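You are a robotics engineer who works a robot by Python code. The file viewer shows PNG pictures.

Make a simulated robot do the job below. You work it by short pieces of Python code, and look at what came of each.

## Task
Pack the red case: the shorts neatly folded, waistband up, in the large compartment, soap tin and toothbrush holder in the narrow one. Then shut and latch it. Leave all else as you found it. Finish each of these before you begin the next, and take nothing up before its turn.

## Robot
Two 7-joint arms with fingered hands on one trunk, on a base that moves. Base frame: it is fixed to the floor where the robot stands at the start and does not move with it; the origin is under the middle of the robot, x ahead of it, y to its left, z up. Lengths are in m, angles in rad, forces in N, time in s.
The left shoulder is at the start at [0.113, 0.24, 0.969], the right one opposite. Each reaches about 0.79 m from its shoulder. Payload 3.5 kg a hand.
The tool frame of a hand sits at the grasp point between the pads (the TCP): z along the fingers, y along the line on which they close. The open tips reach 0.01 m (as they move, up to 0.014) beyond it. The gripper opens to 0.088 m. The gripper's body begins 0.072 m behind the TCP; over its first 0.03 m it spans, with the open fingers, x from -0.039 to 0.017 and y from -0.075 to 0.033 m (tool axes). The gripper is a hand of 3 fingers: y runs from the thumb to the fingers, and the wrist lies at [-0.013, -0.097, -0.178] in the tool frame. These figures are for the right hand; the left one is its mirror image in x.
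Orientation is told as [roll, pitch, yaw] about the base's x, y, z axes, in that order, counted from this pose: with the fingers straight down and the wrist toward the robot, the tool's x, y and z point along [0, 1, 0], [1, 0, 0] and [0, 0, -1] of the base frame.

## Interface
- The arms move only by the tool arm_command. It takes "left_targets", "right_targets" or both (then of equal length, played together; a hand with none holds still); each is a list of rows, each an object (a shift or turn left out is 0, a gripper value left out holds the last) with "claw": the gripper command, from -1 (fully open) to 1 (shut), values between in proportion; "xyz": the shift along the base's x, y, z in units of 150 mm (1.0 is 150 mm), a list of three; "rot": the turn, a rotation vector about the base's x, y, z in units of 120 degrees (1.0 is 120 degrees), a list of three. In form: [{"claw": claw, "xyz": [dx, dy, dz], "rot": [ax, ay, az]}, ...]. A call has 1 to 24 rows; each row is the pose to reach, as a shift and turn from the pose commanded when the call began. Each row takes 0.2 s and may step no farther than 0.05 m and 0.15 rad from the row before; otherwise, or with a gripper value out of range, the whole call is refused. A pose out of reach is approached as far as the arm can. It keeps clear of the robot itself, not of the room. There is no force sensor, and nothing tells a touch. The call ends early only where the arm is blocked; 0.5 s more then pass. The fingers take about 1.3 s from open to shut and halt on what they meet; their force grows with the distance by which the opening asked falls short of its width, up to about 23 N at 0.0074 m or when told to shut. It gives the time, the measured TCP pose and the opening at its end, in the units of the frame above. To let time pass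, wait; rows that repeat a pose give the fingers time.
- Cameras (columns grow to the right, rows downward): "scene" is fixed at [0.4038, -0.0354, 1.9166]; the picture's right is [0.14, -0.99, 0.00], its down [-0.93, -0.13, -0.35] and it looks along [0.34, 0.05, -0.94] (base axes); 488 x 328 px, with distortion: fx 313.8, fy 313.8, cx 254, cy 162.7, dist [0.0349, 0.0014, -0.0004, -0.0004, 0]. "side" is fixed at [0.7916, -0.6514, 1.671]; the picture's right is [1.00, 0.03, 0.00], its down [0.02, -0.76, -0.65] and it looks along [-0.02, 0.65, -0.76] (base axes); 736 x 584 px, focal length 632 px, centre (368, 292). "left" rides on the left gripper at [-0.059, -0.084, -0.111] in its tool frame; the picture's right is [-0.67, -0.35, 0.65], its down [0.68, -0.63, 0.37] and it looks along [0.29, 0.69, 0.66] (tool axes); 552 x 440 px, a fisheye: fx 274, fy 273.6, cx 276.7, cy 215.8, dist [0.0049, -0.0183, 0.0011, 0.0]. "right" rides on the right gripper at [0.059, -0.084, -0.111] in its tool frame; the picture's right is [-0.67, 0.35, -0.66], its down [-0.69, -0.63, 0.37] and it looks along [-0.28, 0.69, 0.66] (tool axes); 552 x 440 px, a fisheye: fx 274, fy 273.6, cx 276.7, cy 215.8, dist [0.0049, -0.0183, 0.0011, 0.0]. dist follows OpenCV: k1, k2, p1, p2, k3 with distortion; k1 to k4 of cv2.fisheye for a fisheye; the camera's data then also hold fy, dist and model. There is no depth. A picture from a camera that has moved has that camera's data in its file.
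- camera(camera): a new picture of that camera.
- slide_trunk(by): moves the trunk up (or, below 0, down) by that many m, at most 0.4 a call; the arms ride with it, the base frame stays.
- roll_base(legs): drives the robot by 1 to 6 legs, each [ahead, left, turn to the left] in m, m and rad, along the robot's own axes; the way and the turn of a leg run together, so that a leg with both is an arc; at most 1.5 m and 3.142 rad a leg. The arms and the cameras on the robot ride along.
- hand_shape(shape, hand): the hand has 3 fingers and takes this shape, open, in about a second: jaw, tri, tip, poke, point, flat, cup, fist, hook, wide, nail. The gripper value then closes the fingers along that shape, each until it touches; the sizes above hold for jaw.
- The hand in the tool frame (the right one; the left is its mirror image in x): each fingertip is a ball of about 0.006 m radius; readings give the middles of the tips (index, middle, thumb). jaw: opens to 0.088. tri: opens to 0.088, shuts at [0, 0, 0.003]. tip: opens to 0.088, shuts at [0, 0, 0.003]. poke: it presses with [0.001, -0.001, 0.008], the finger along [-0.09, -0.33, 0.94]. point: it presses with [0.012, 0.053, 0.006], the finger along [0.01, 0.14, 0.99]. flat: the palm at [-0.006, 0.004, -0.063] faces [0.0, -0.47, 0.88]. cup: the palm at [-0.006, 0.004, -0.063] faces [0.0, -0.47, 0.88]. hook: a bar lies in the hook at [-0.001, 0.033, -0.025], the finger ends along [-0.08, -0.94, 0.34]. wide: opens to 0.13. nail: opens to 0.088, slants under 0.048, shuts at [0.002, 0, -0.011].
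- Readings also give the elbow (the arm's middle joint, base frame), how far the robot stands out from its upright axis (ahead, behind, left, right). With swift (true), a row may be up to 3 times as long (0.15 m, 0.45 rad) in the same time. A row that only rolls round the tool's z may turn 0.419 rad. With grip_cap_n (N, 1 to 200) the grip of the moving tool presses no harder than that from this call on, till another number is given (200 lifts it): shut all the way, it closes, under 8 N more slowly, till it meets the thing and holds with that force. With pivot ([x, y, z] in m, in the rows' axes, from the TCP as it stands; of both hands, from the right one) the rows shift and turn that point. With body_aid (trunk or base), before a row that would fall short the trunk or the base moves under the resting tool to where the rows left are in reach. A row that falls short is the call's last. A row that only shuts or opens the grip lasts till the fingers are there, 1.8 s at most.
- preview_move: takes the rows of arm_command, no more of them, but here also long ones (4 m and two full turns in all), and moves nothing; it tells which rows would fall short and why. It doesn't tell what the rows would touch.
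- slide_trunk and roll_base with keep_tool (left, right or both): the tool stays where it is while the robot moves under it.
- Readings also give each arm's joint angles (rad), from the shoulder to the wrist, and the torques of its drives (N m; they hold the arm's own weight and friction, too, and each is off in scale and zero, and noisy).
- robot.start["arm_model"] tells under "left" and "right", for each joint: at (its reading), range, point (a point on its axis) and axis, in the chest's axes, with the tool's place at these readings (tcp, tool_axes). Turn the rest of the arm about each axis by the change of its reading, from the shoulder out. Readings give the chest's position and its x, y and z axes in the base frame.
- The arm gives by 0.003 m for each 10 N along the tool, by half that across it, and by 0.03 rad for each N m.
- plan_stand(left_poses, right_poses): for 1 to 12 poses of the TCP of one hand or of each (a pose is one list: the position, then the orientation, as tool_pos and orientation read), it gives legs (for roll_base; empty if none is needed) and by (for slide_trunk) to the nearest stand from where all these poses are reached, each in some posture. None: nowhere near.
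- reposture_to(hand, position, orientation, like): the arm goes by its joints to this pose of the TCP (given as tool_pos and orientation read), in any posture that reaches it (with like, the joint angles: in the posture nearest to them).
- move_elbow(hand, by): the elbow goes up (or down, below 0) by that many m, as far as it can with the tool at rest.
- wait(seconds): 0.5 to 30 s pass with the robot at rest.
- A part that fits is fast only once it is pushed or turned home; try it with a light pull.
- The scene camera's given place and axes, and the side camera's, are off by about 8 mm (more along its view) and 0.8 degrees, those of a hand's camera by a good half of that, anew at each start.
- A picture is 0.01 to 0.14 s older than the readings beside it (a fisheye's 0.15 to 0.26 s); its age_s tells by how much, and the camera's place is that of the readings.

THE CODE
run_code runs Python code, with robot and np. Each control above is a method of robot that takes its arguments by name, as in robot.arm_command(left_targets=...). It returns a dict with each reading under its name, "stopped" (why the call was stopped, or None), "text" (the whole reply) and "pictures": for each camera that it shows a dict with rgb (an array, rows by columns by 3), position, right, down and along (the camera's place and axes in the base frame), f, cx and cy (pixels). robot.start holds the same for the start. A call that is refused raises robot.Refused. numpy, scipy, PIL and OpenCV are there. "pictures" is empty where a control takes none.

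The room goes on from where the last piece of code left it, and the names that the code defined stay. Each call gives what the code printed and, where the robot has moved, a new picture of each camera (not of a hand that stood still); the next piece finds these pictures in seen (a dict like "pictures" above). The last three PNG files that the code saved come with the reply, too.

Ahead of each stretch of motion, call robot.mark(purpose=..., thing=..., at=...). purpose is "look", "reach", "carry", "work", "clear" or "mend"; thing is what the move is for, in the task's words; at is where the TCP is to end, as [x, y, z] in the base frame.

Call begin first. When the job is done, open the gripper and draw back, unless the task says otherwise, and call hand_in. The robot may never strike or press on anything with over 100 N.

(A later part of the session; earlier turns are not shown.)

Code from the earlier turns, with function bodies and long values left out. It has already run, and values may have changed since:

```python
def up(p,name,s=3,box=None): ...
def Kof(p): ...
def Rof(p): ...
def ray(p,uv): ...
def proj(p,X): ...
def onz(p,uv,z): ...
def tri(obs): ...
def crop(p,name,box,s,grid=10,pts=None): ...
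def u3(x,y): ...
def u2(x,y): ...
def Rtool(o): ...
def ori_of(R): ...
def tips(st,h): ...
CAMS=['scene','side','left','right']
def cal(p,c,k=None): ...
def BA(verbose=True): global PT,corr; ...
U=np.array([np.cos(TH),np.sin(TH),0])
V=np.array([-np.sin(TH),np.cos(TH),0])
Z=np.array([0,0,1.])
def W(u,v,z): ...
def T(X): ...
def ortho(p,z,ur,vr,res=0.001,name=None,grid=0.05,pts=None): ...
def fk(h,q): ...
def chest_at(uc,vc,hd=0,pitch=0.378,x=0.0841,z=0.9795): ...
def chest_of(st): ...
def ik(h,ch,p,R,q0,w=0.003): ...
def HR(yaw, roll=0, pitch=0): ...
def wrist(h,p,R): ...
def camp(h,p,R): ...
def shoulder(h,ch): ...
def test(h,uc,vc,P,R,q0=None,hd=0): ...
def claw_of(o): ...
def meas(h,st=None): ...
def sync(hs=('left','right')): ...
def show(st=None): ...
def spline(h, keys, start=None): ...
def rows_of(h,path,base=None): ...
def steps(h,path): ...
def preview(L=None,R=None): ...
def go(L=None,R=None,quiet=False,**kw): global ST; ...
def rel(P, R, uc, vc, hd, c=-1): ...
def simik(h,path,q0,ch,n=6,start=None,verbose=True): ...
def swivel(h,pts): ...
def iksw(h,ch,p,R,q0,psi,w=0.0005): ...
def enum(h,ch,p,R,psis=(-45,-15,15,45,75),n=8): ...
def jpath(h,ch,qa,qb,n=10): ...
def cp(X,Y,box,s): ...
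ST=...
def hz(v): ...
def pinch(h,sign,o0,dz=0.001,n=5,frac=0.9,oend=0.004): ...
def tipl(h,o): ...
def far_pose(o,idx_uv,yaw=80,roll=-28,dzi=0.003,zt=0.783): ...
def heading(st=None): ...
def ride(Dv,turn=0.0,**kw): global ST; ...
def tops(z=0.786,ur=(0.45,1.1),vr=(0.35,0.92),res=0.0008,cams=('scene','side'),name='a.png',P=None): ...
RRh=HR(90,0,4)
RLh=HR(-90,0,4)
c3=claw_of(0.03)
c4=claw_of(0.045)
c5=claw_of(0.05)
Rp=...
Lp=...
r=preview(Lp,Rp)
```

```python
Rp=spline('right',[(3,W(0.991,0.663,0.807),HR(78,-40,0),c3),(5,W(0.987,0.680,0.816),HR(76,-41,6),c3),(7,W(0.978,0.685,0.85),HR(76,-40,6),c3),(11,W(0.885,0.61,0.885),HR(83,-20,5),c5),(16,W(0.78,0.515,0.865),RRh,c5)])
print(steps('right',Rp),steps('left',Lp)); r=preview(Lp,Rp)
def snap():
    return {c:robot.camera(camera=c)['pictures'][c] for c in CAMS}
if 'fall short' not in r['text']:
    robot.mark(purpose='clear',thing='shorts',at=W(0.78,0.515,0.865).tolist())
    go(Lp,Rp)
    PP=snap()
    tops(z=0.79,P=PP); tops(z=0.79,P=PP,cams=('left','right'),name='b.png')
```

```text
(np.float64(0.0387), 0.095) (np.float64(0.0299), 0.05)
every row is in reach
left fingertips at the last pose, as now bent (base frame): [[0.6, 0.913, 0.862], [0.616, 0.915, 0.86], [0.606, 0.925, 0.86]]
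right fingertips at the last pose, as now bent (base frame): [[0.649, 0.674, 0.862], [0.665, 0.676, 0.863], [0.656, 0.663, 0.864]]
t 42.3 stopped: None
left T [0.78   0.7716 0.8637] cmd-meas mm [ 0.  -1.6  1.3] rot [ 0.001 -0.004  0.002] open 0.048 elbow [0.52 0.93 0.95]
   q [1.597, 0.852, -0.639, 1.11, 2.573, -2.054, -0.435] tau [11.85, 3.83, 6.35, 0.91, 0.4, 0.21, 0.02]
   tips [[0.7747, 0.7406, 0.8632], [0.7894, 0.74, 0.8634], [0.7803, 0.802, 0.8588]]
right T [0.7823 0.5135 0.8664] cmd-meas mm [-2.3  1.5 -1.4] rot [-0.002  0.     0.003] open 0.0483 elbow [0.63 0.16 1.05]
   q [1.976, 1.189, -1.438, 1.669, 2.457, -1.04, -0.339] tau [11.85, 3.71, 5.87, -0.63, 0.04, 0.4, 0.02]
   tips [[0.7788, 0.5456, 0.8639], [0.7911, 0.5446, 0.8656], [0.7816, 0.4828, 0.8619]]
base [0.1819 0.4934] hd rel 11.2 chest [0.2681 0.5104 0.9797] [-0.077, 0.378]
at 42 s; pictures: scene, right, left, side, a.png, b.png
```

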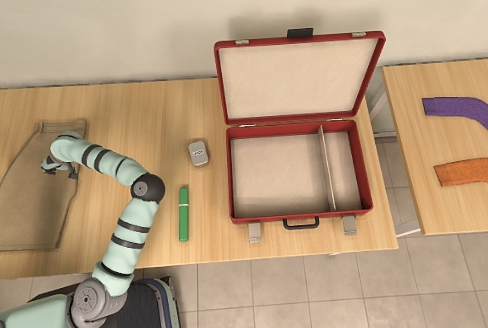

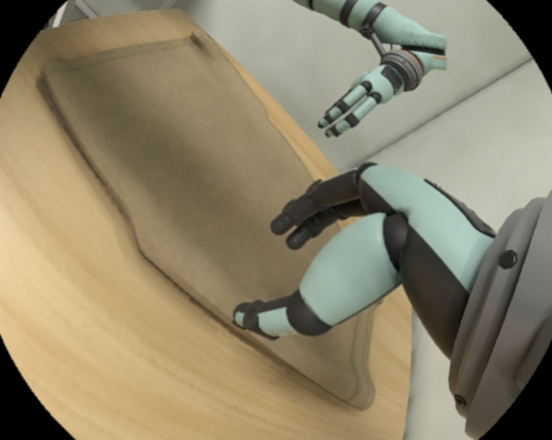

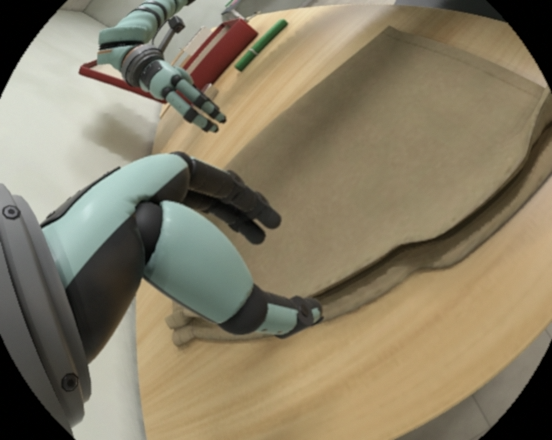

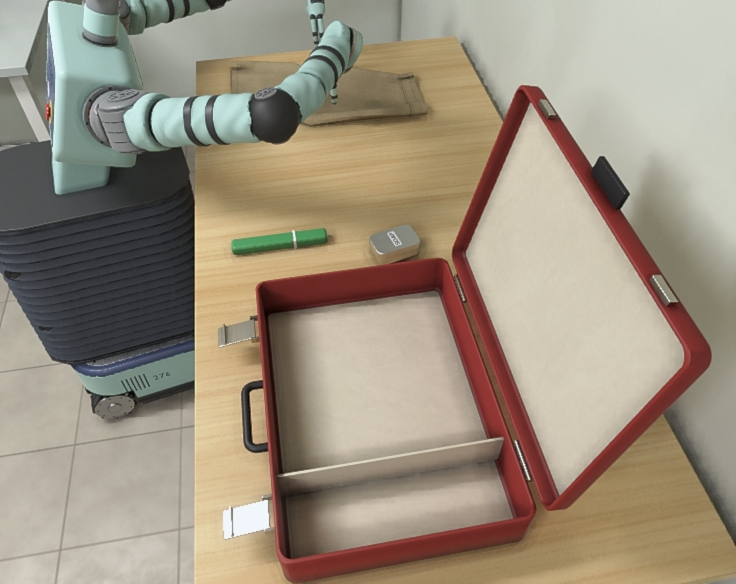

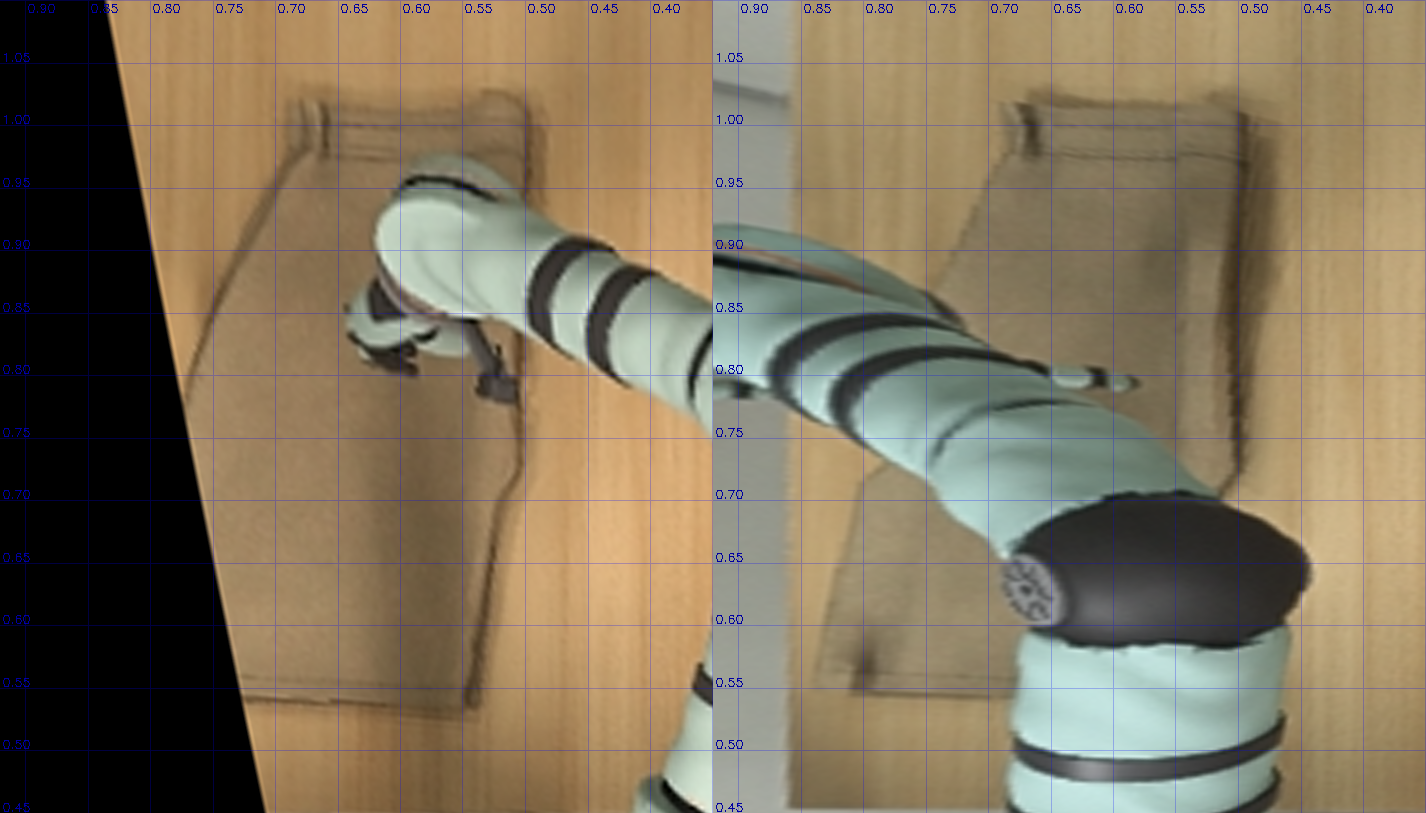

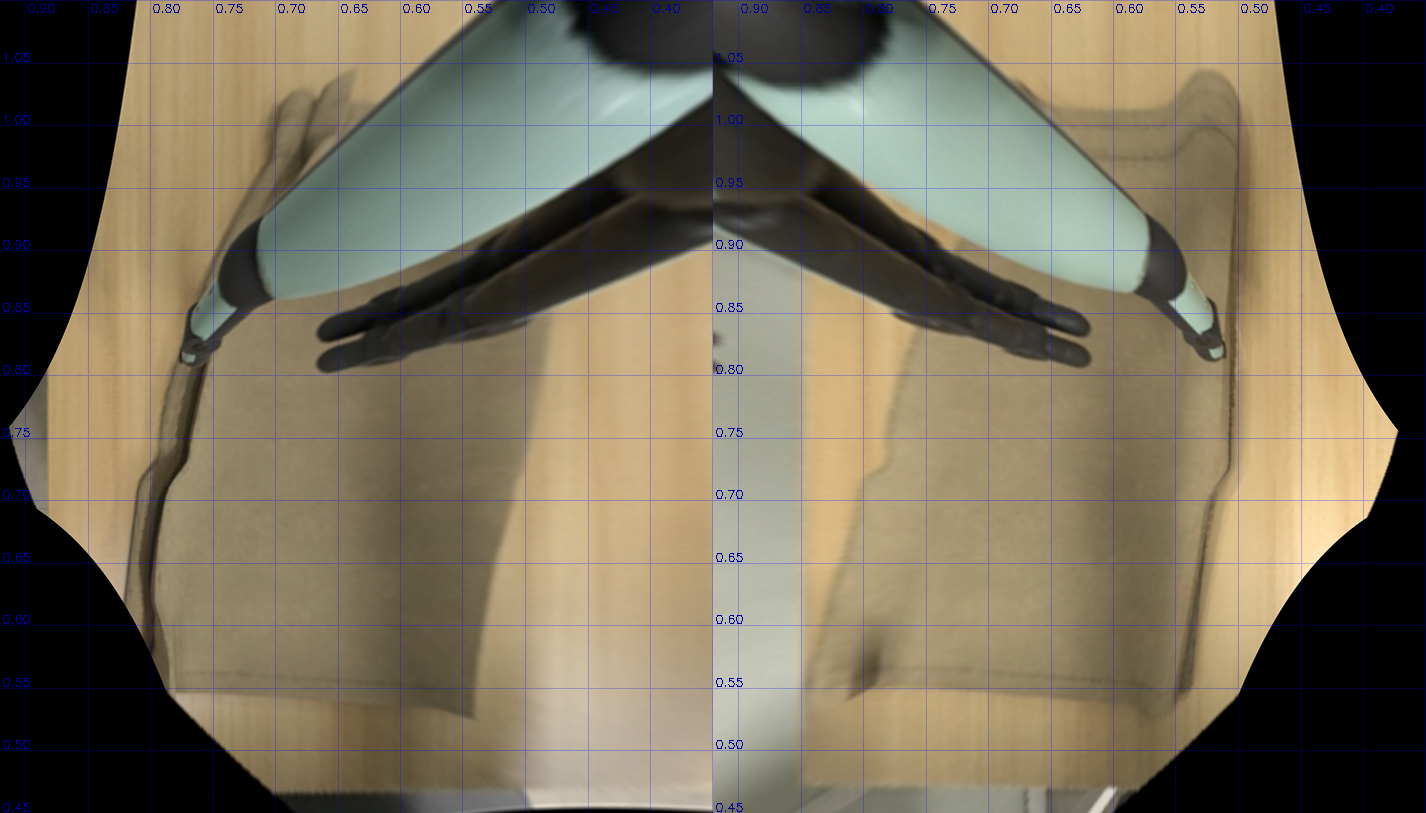

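```python
from scipy.optimize import brentq
def edge_pose(h,o,inner,yaw,roll=0,dzi=0.0045,zt=0.783,pmax=15):
    t=tipl(h,o)
    f=lambda p:(HR(yaw,roll,p)@(t['i']-t['t']))[2]-dzi
    p=min(brentq(f,-10,60),pmax); R=HR(yaw,roll,p)
    mid=(t['i']+t['m'])/2
    P=W(inner[0],inner[1],0)-R@mid; P[2]=zt-(R@t['t'])[2]
    return [P,R,claw_of(o)]
def edge_pinch(h,o0,inner,yaw,n=5,**k):
    g=edge_pose(h,o0,inner,yaw,**k)
    path=spline(h,[(3,g[0]+Z*0.022,g[1],g[2]),(5,g[0]+Z*0.004,g[1],g[2]),(6,g[0],g[1],g[2]),(7,g[0],g[1],g[2])])
    for o in np.linspace(o0,0.008,n+1)[1:]: path.append(edge_pose(h,o,inner,yaw,**k))
    path.append([path[-1][0],path[-1][1],1.0])
    print(h,'thumb start',T(g[0]+g[1]@tipl(h,o0)['t']),steps(h,path))
    return path
Rp=edge_pinch('right',0.043,(0.779,0.541),90)
Lp=edge_pinch('left',0.050,(0.779,0.740),-90)
r=preview(Lp,Rp)
if 'fall short' not in r['text']:
    robot.mark(purpose='reach',thing='shorts',at=Rp[-1][0].tolist())
    go(Lp,Rp); print(ST['left_fingertips'],ST['right_fingertips'])
    PP=snap(); crop(PP['right'],'a.png',(130,150,370,400),5); crop(PP['left'],'b.png',(190,150,430,400),5)
```

```text
right thumb start [0.778  0.4862 0.783 ] (np.float64(0.022), 0.065)
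left thumb start [0.778  0.8018 0.783 ] (np.float64(0.022), 0.075)
every row is in reach
left fingertips at the last pose, as now bent (base frame): [[0.607, 0.864, 0.793], [0.621, 0.867, 0.793], [0.6, 0.924, 0.778]]
right fingertips at the last pose, as now bent (base frame): [[0.64, 0.709, 0.793], [0.654, 0.712, 0.794], [0.657, 0.651, 0.779]]
t 45.8 stopped: None
left T [0.7764 0.7505 0.7919] cmd-meas mm [ 0.6  0.1 -3.4] rot [ 0.001  0.008 -0.001] open 0.0104 elbow [0.5  0.93 0.88]
   q [1.381, 0.771, -0.527, 1.121, 2.501, -1.89, -0.637] tau [9.68, 3.31, 3.2, 0.81, -0.49, -0.13, -0.05]
   tips [[0.7758, 0.7403, 0.7927], [0.7853, 0.7403, 0.7927], [0.7757, 0.7546, 0.7913]]
right T [0.7766 0.5285 0.7908] cmd-meas mm [ 0.4  1.9 -2.3] rot [-0.006  0.006  0.003] open 0.0086 elbow [0.63 0.15 0.98]
   q [1.672, 1.164, -1.326, 1.709, 2.382, -0.747, -0.609] tau [9.56, 3.95, 4.16, 0.16, -0.04, -0.31, -0.02]
   tips [[0.7651, 0.5382, 0.7906], [0.7849, 0.5385, 0.7907], [0.7724, 0.5261, 0.7914]]
base [0.1819 0.4935] hd rel 11.2 chest [0.2654 0.509  0.9792] [-0.077, 0.378]
[[-0.0007, 0.01, 0.0019], [0.0088, 0.01, 0.0019], [-0.0007, -0.0041, -0.0005]] [[0.0115, 0.0092, 0.0027], [-0.0083, 0.0096, 0.0028], [0.0042, -0.0022, -0.0012]]
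at 46 s; pictures: scene, right, left, side, a.png, b.png
```

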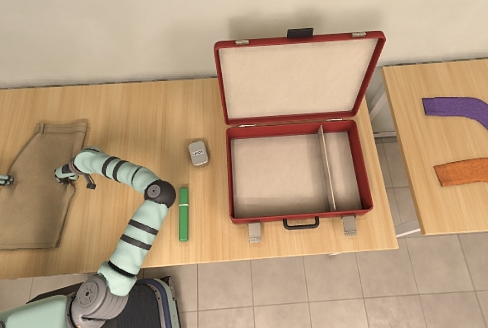

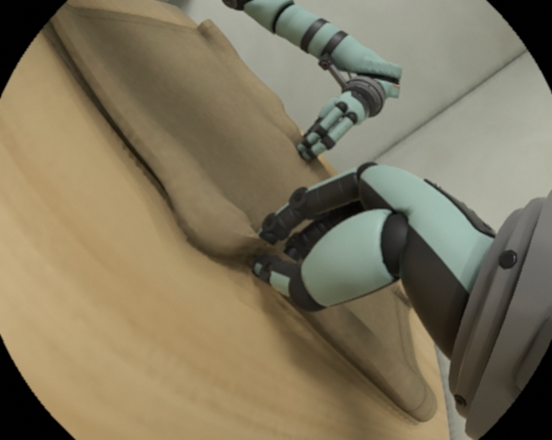

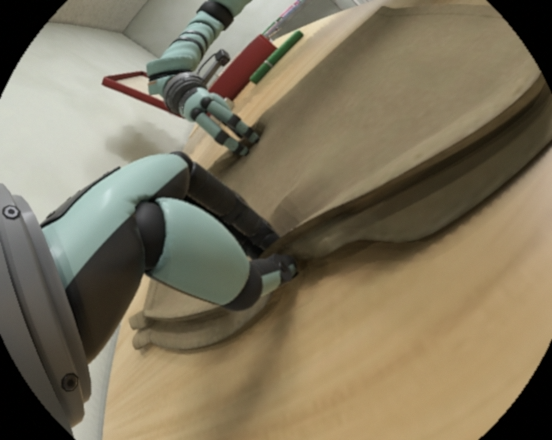

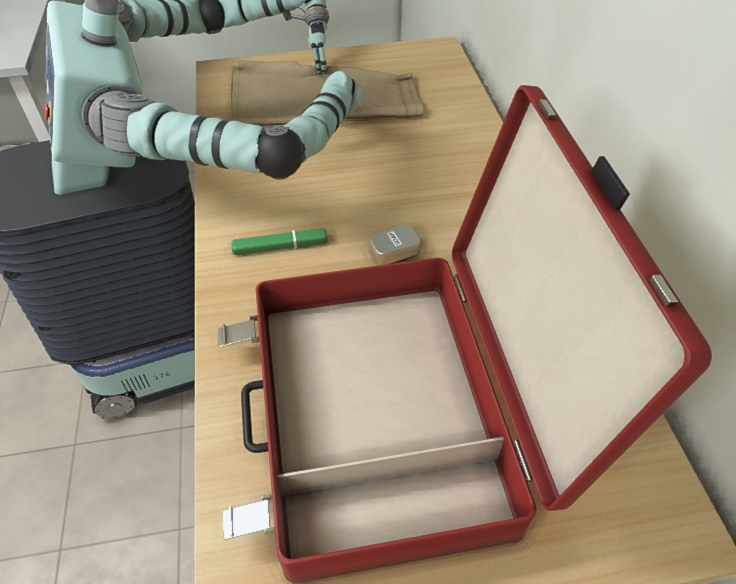

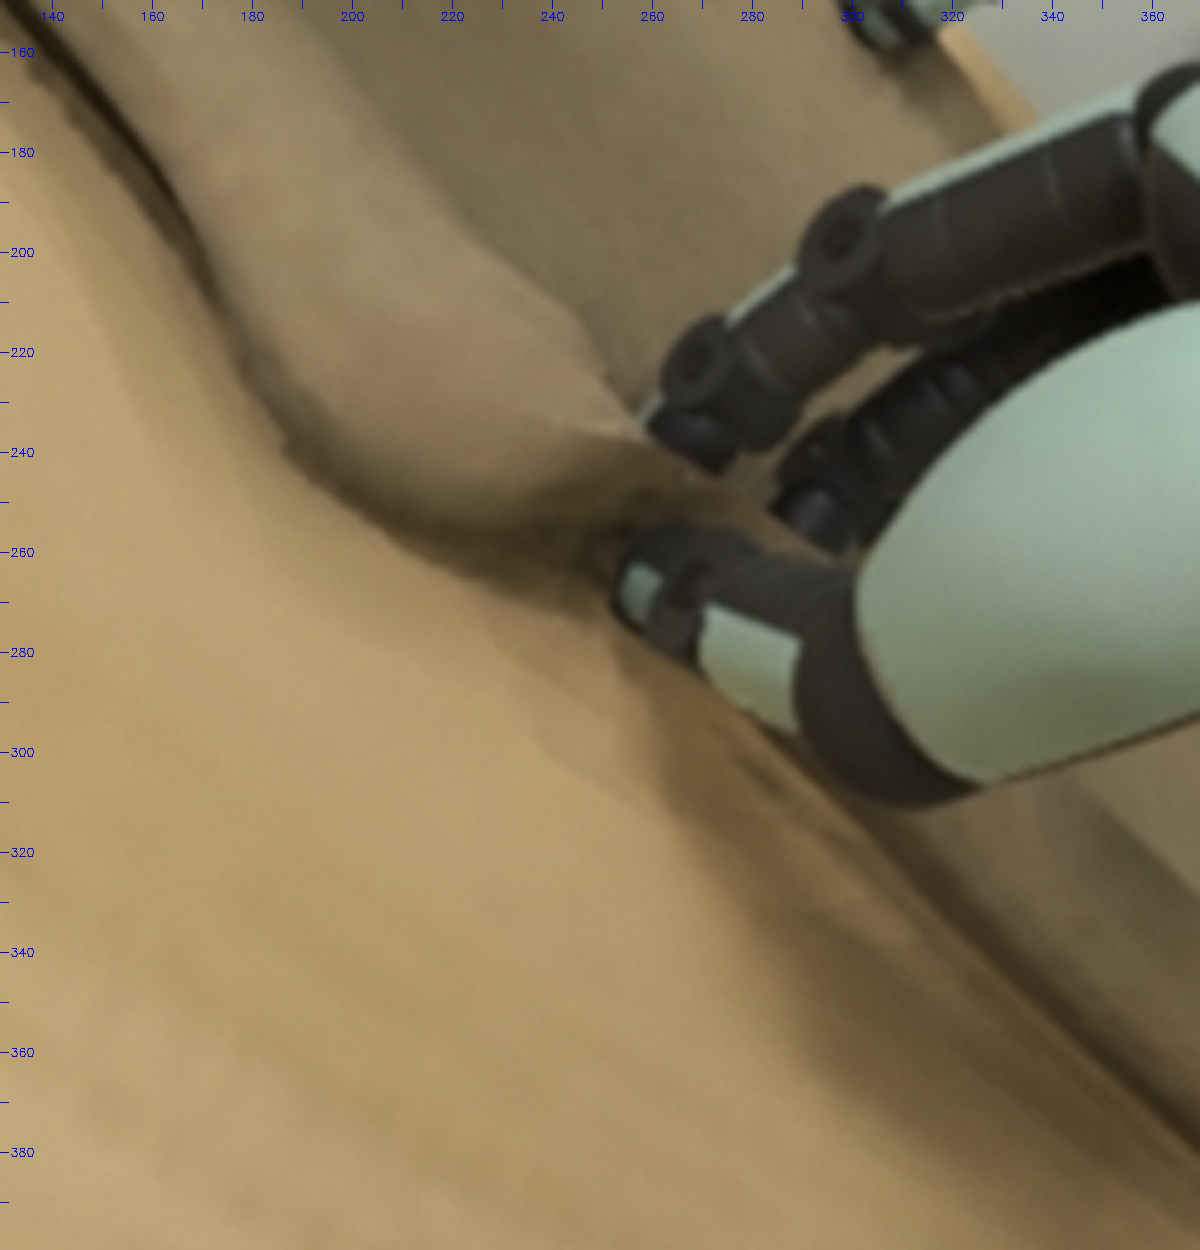

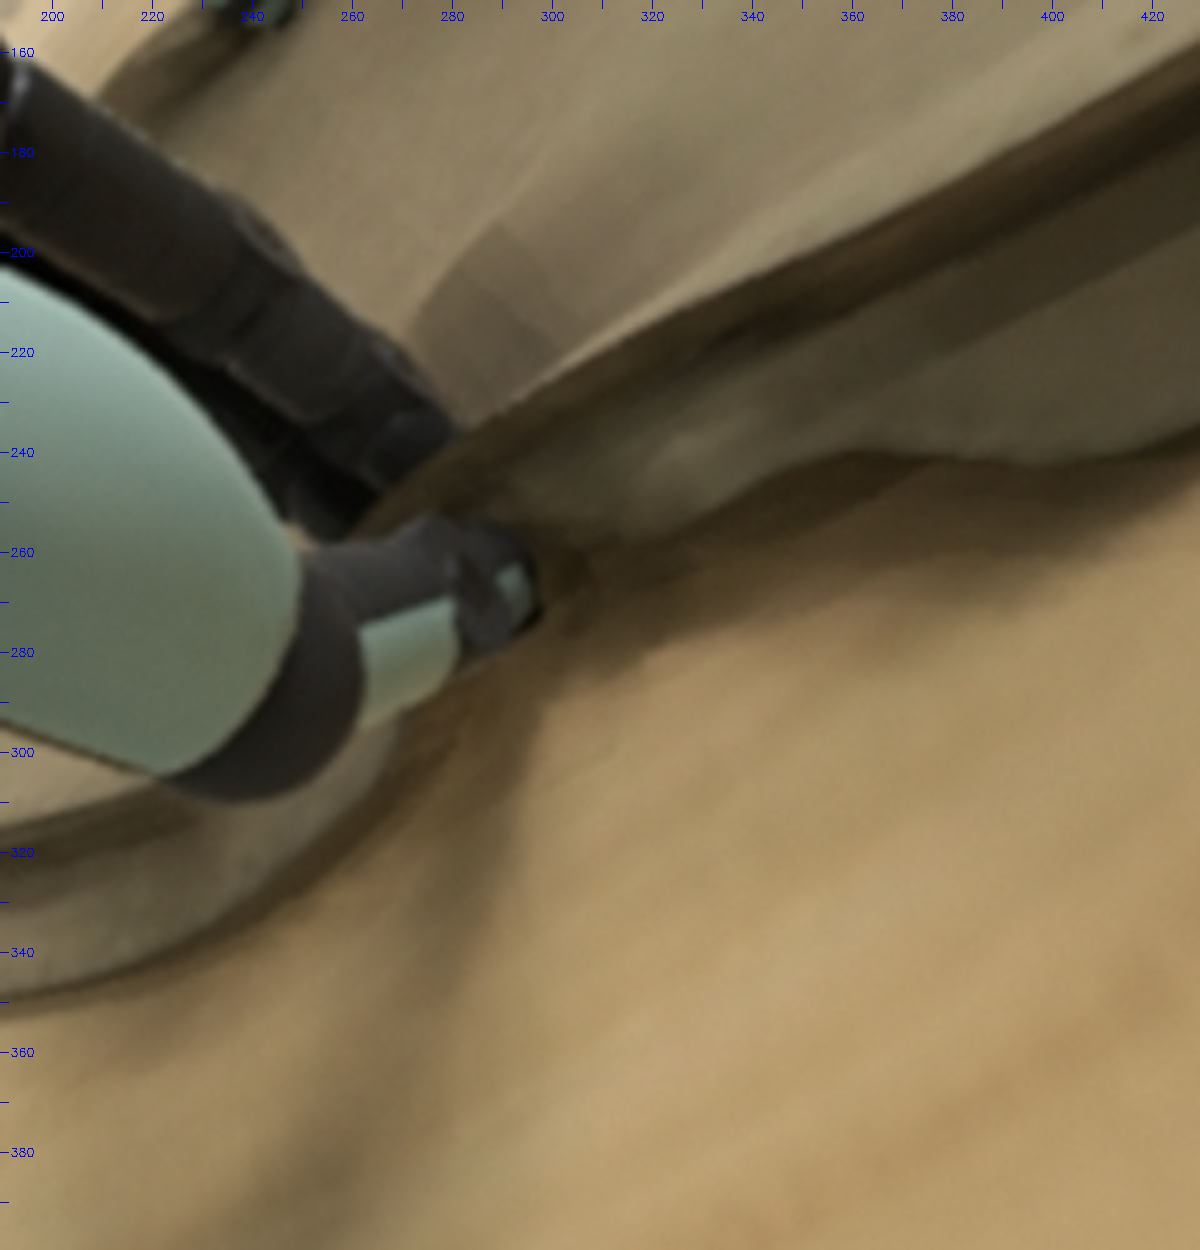

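```python
robot.mark(purpose='work',thing='shorts',at=W(0.72,0.529,1.13).tolist())
Rp=spline('right',[(2,W(0.777,0.529,0.805),None,None),(5,W(0.777,0.529,0.865),None,None)])
Lp=spline('left',[(2,W(0.777,0.751,0.805),None,None),(5,W(0.777,0.751,0.865),None,None)])
go(Lp,Rp); print(ST['left_fingertips'],ST['right_fingertips'])
```

```text
t 47.5 stopped: None
left T [0.7771 0.7506 0.8645] cmd-meas mm [-0.1  0.4  0.5] rot [-0.004  0.006 -0.002] open 0.0046 elbow [0.52 0.93 0.92]
   q [1.513, 0.827, -0.545, 1.129, 2.613, -1.967, -0.489] tau [11.79, 3.88, 6.58, 1.09, 0.58, 0.22, 0.0]
   tips [[0.7727, 0.7401, 0.8631], [0.787, 0.7436, 0.8648], [0.7737, 0.7551, 0.8626]]
right T [0.7758 0.5306 0.8659] cmd-meas mm [ 1.2 -1.6 -0.9] rot [-0.002  0.     0.001] open 0.0015 elbow [0.63 0.15 1.03]
   q [1.826, 1.22, -1.312, 1.724, 2.471, -0.871, -0.48] tau [12.26, 4.52, 6.54, -0.01, 0.15, 0.35, 0.02]
   tips [[0.7695, 0.5378, 0.8647], [0.7868, 0.5411, 0.8647], [0.7796, 0.5321, 0.8674]]
base [0.1819 0.4934] hd rel 11.2 chest [0.2667 0.5101 0.9799] [-0.077, 0.378]
[[-0.0044, 0.0098, 0.004], [0.0099, 0.0069, 0.0016], [-0.0034, -0.0048, 0.0007]] [[0.0063, 0.0066, 0.003], [-0.011, 0.0098, 0.0039], [-0.0038, 0.0018, -0.0011]]
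at 48 s; pictures: scene, right, left, side
```

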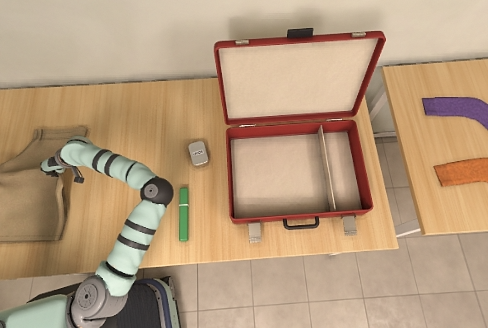

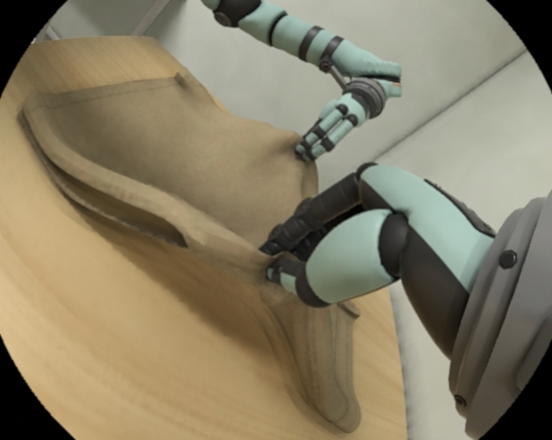

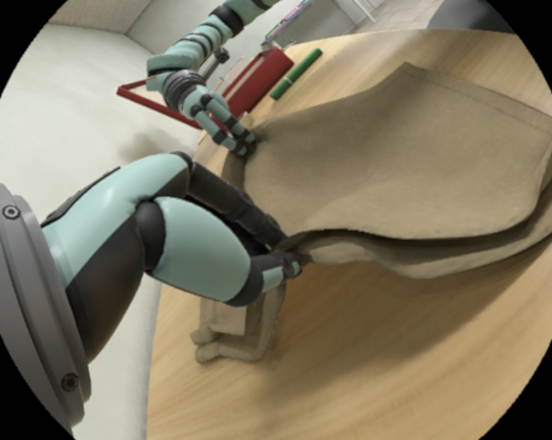

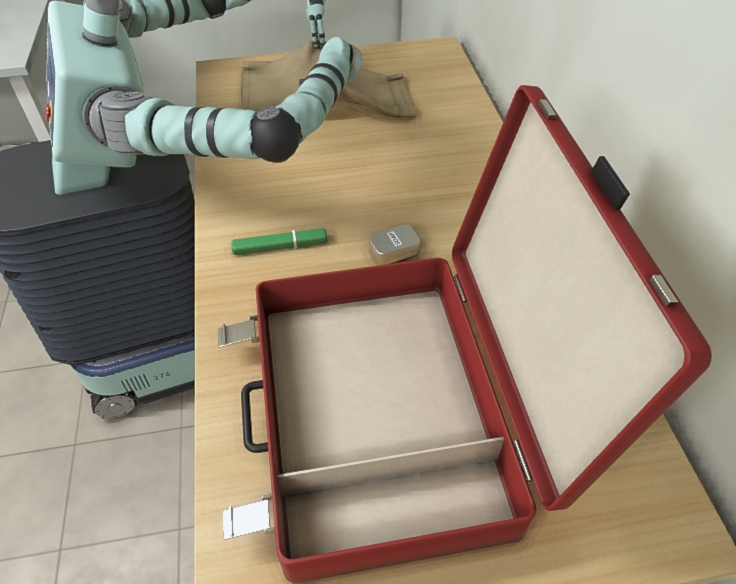

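```python
crop(seen['right'],'a.png',(170,170,370,360),6); crop(seen['left'],'b.png',(190,100,420,370),5)
```

```text
at 48 s; pictures: a.png, b.png
```

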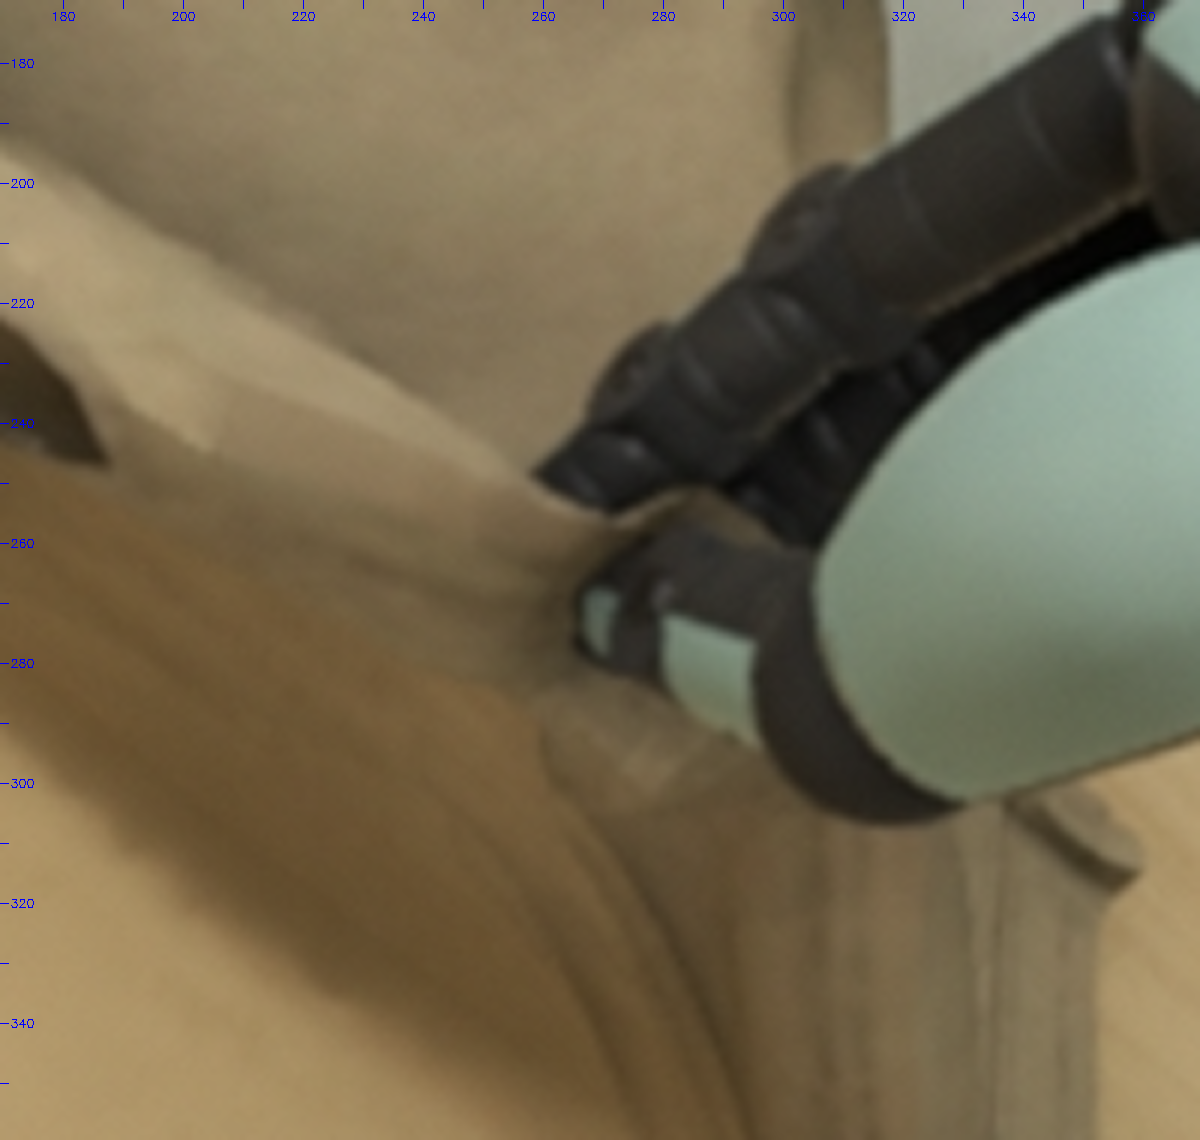

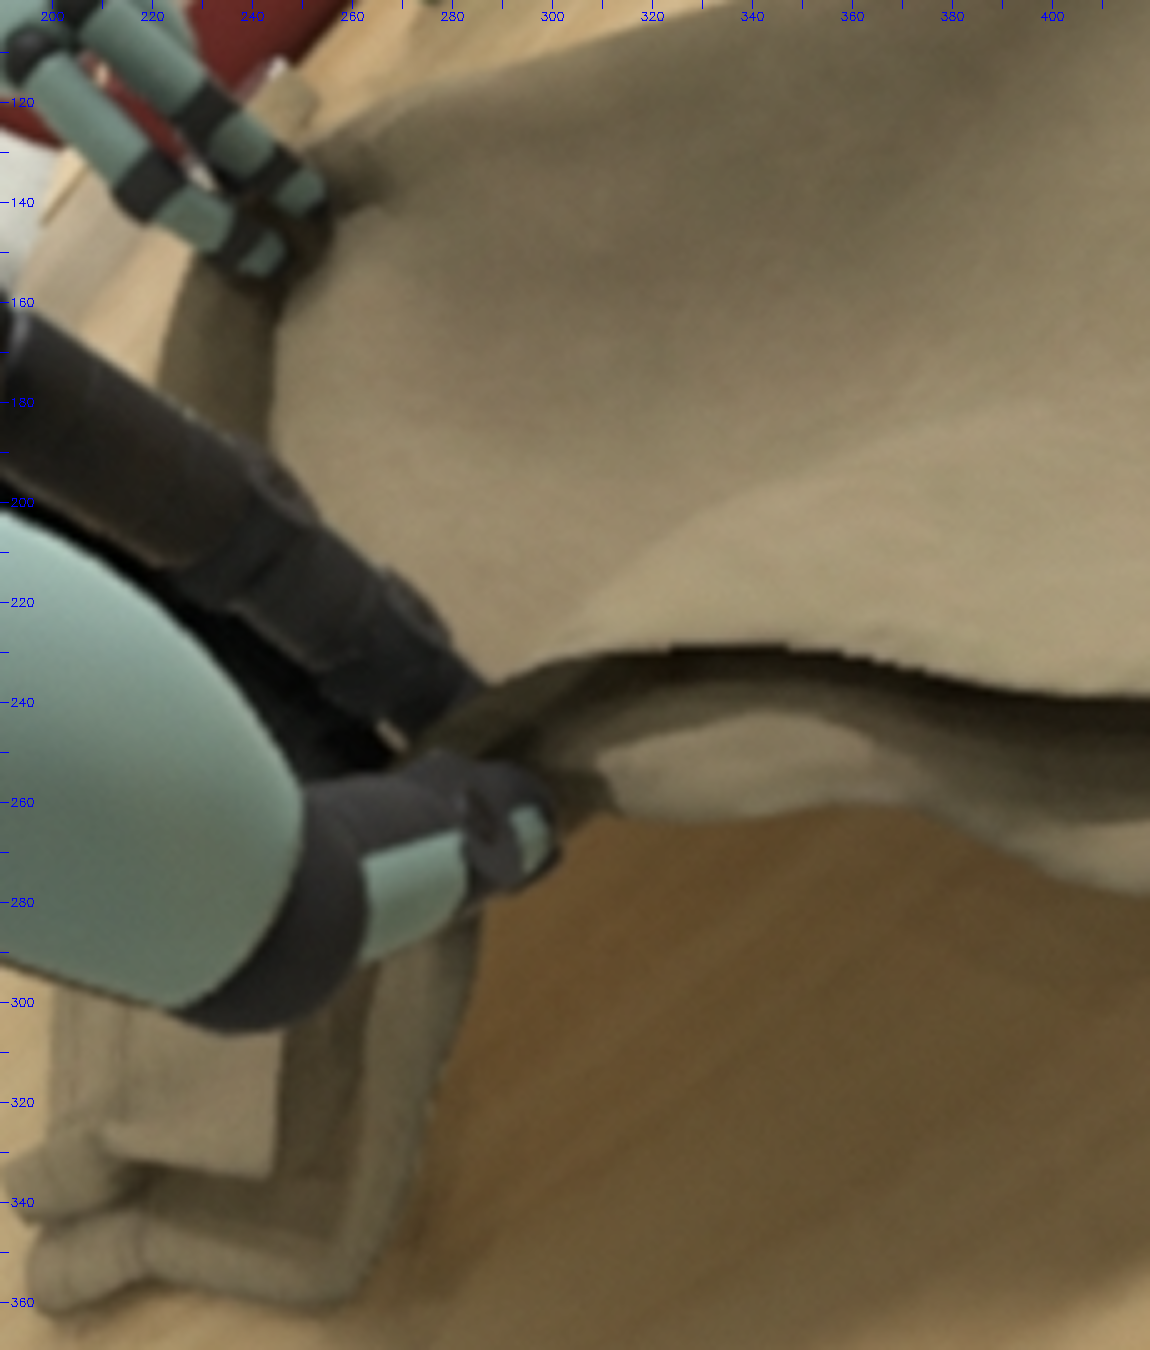

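```python
Rp=spline('right',[(5,W(0.775,0.529,0.99),None,None),(8,W(0.765,0.529,1.06),HR(90,-4,15),None),(12,W(0.745,0.529,1.135),HR(90,-8,15),None)])
Lp=spline('left',[(5,W(0.775,0.751,0.99),None,None),(8,W(0.765,0.751,1.06),HR(-90,4,15),None),(12,W(0.745,0.751,1.135),HR(-90,8,15),None)])
r=preview(Lp,Rp)
if 'fall short' not in r['text']:
    go(Lp,Rp); print(ST['left_fingertips'],ST['right_fingertips'])
```

```text
every row is in reach
left fingertips at the last pose, as now bent (base frame): [[0.571, 0.878, 1.133], [0.586, 0.884, 1.136], [0.57, 0.892, 1.132]]
right fingertips at the last pose, as now bent (base frame): [[0.613, 0.677, 1.133], [0.629, 0.684, 1.136], [0.624, 0.673, 1.137]]
t 51.5 stopped: None
left T [0.7453 0.75   1.1371] cmd-meas mm [-0.3  1.  -2.1] rot [0.003 0.002 0.004] open 0.0027 elbow [0.53 0.89 1.08]
   q [2.063, 0.829, -0.382, 0.874, 2.868, -2.445, 0.058] tau [12.07, 2.22, 3.65, 0.98, 0.46, 0.3, 0.02]
   tips [[0.7398, 0.7405, 1.1352], [0.7535, 0.7428, 1.137], [0.7417, 0.7537, 1.135]]
right T [0.7439 0.5284 1.1371] cmd-meas mm [ 1.1  0.6 -2.1] rot [-0.001  0.002 -0.003] open 0.0005 elbow [0.6  0.17 1.14]
   q [2.367, 1.208, -1.215, 1.48, 2.688, -1.381, -0.056] tau [10.8, 1.79, 5.14, -1.94, 0.09, 0.49, 0.03]
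   tips [[0.7399, 0.534, 1.1344], [0.7555, 0.5391, 1.1373], [0.7473, 0.5278, 1.1371]]
base [0.1819 0.4935] hd rel 11.2 chest [0.2666 0.5102 0.9803] [-0.077, 0.378]
[[-0.006, 0.0087, 0.0035], [0.0079, 0.0069, 0.0031], [-0.0037, -0.0041, 0.0005]] [[0.0045, 0.0047, 0.0035], [-0.0112, 0.0103, 0.0042], [-0.0034, -0.0006, 0.0003]]
at 52 s; pictures: scene, right, left, side
```

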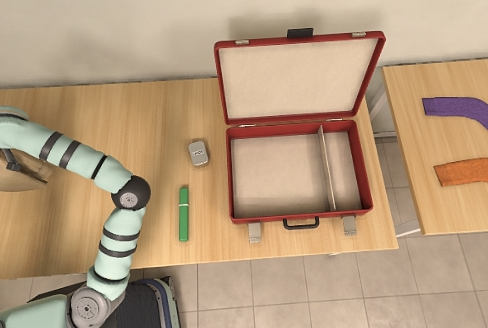

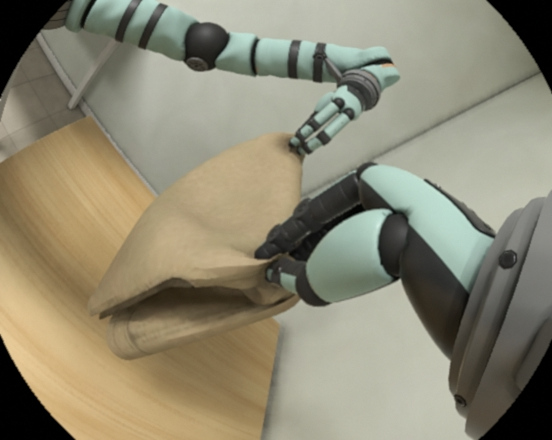

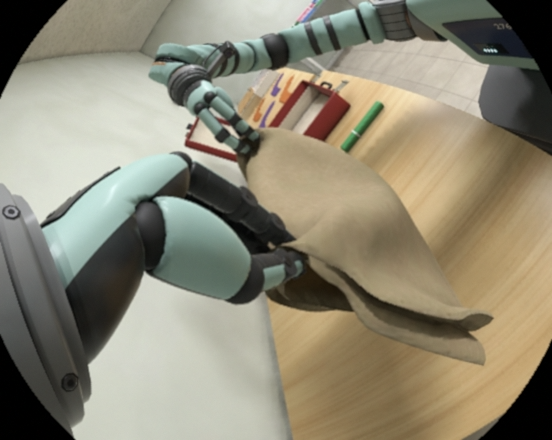

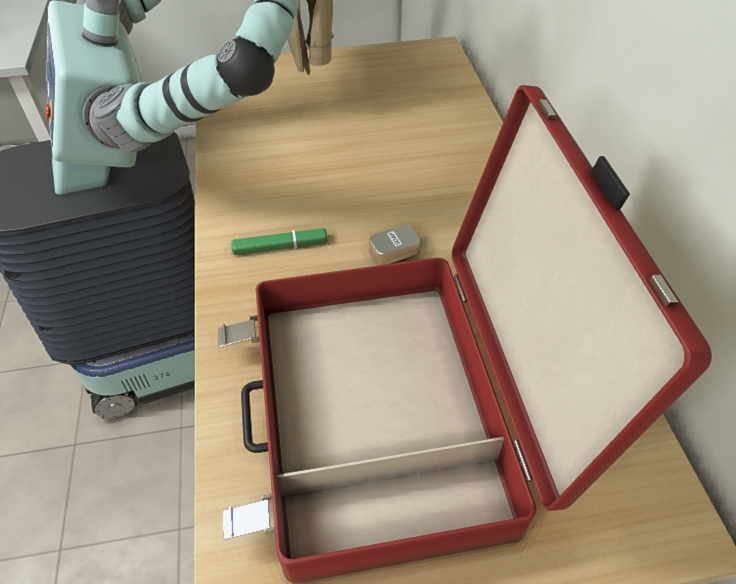

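```python
P4=dict(seen); S4=ST
def onv(p,uv,v):
    d=ray(p,uv); o=np.array(p['position']); return T(o+d*(v-o@V)/(d@V))
def onu(p,uv,u):
    d=ray(p,uv); o=np.array(p['position']); return T(o+d*(u-o@U)/(d@U))
crop(seen['side'],'a.png',(260,0,370,100),9); crop(seen['right'],'b.png',(70,110,330,380),4.5); crop(seen['left'],'c.png',(230,100,510,380),4.5)
si=cal(seen['side'],'side'); sc=cal(seen['scene'],'scene'); rr=cal(seen['right'],'right'); ll=cal(seen['left'],'left')
X,e=tri([(si,(309,74)),(rr,(101,319))]); print(T(X),e)
X,e=tri([(si,(322,64)),(rr,(125,359))]); print(T(X),e)
for q in [(493,320),(484,364)]: print([onu(ll,q,u) for u in (0.70,0.72,0.74)])
```

```text
[0.7343 0.5339 0.9043] [array([-0.2,  0.1]), array([0.3, 0.2])]
[0.7646 0.4991 0.946 ] [array([ 0.7, -0.4]), array([-1.7, -0.7])]
[array([0.7   , 0.7892, 0.9281]), array([0.72  , 0.7338, 0.6948]), array([0.74  , 0.6783, 0.4615])]
[array([0.7   , 0.8397, 1.0839]), array([0.72  , 0.8261, 0.9798]), array([0.74  , 0.8126, 0.8756])]
at 52 s; pictures: a.png, b.png, c.png
```

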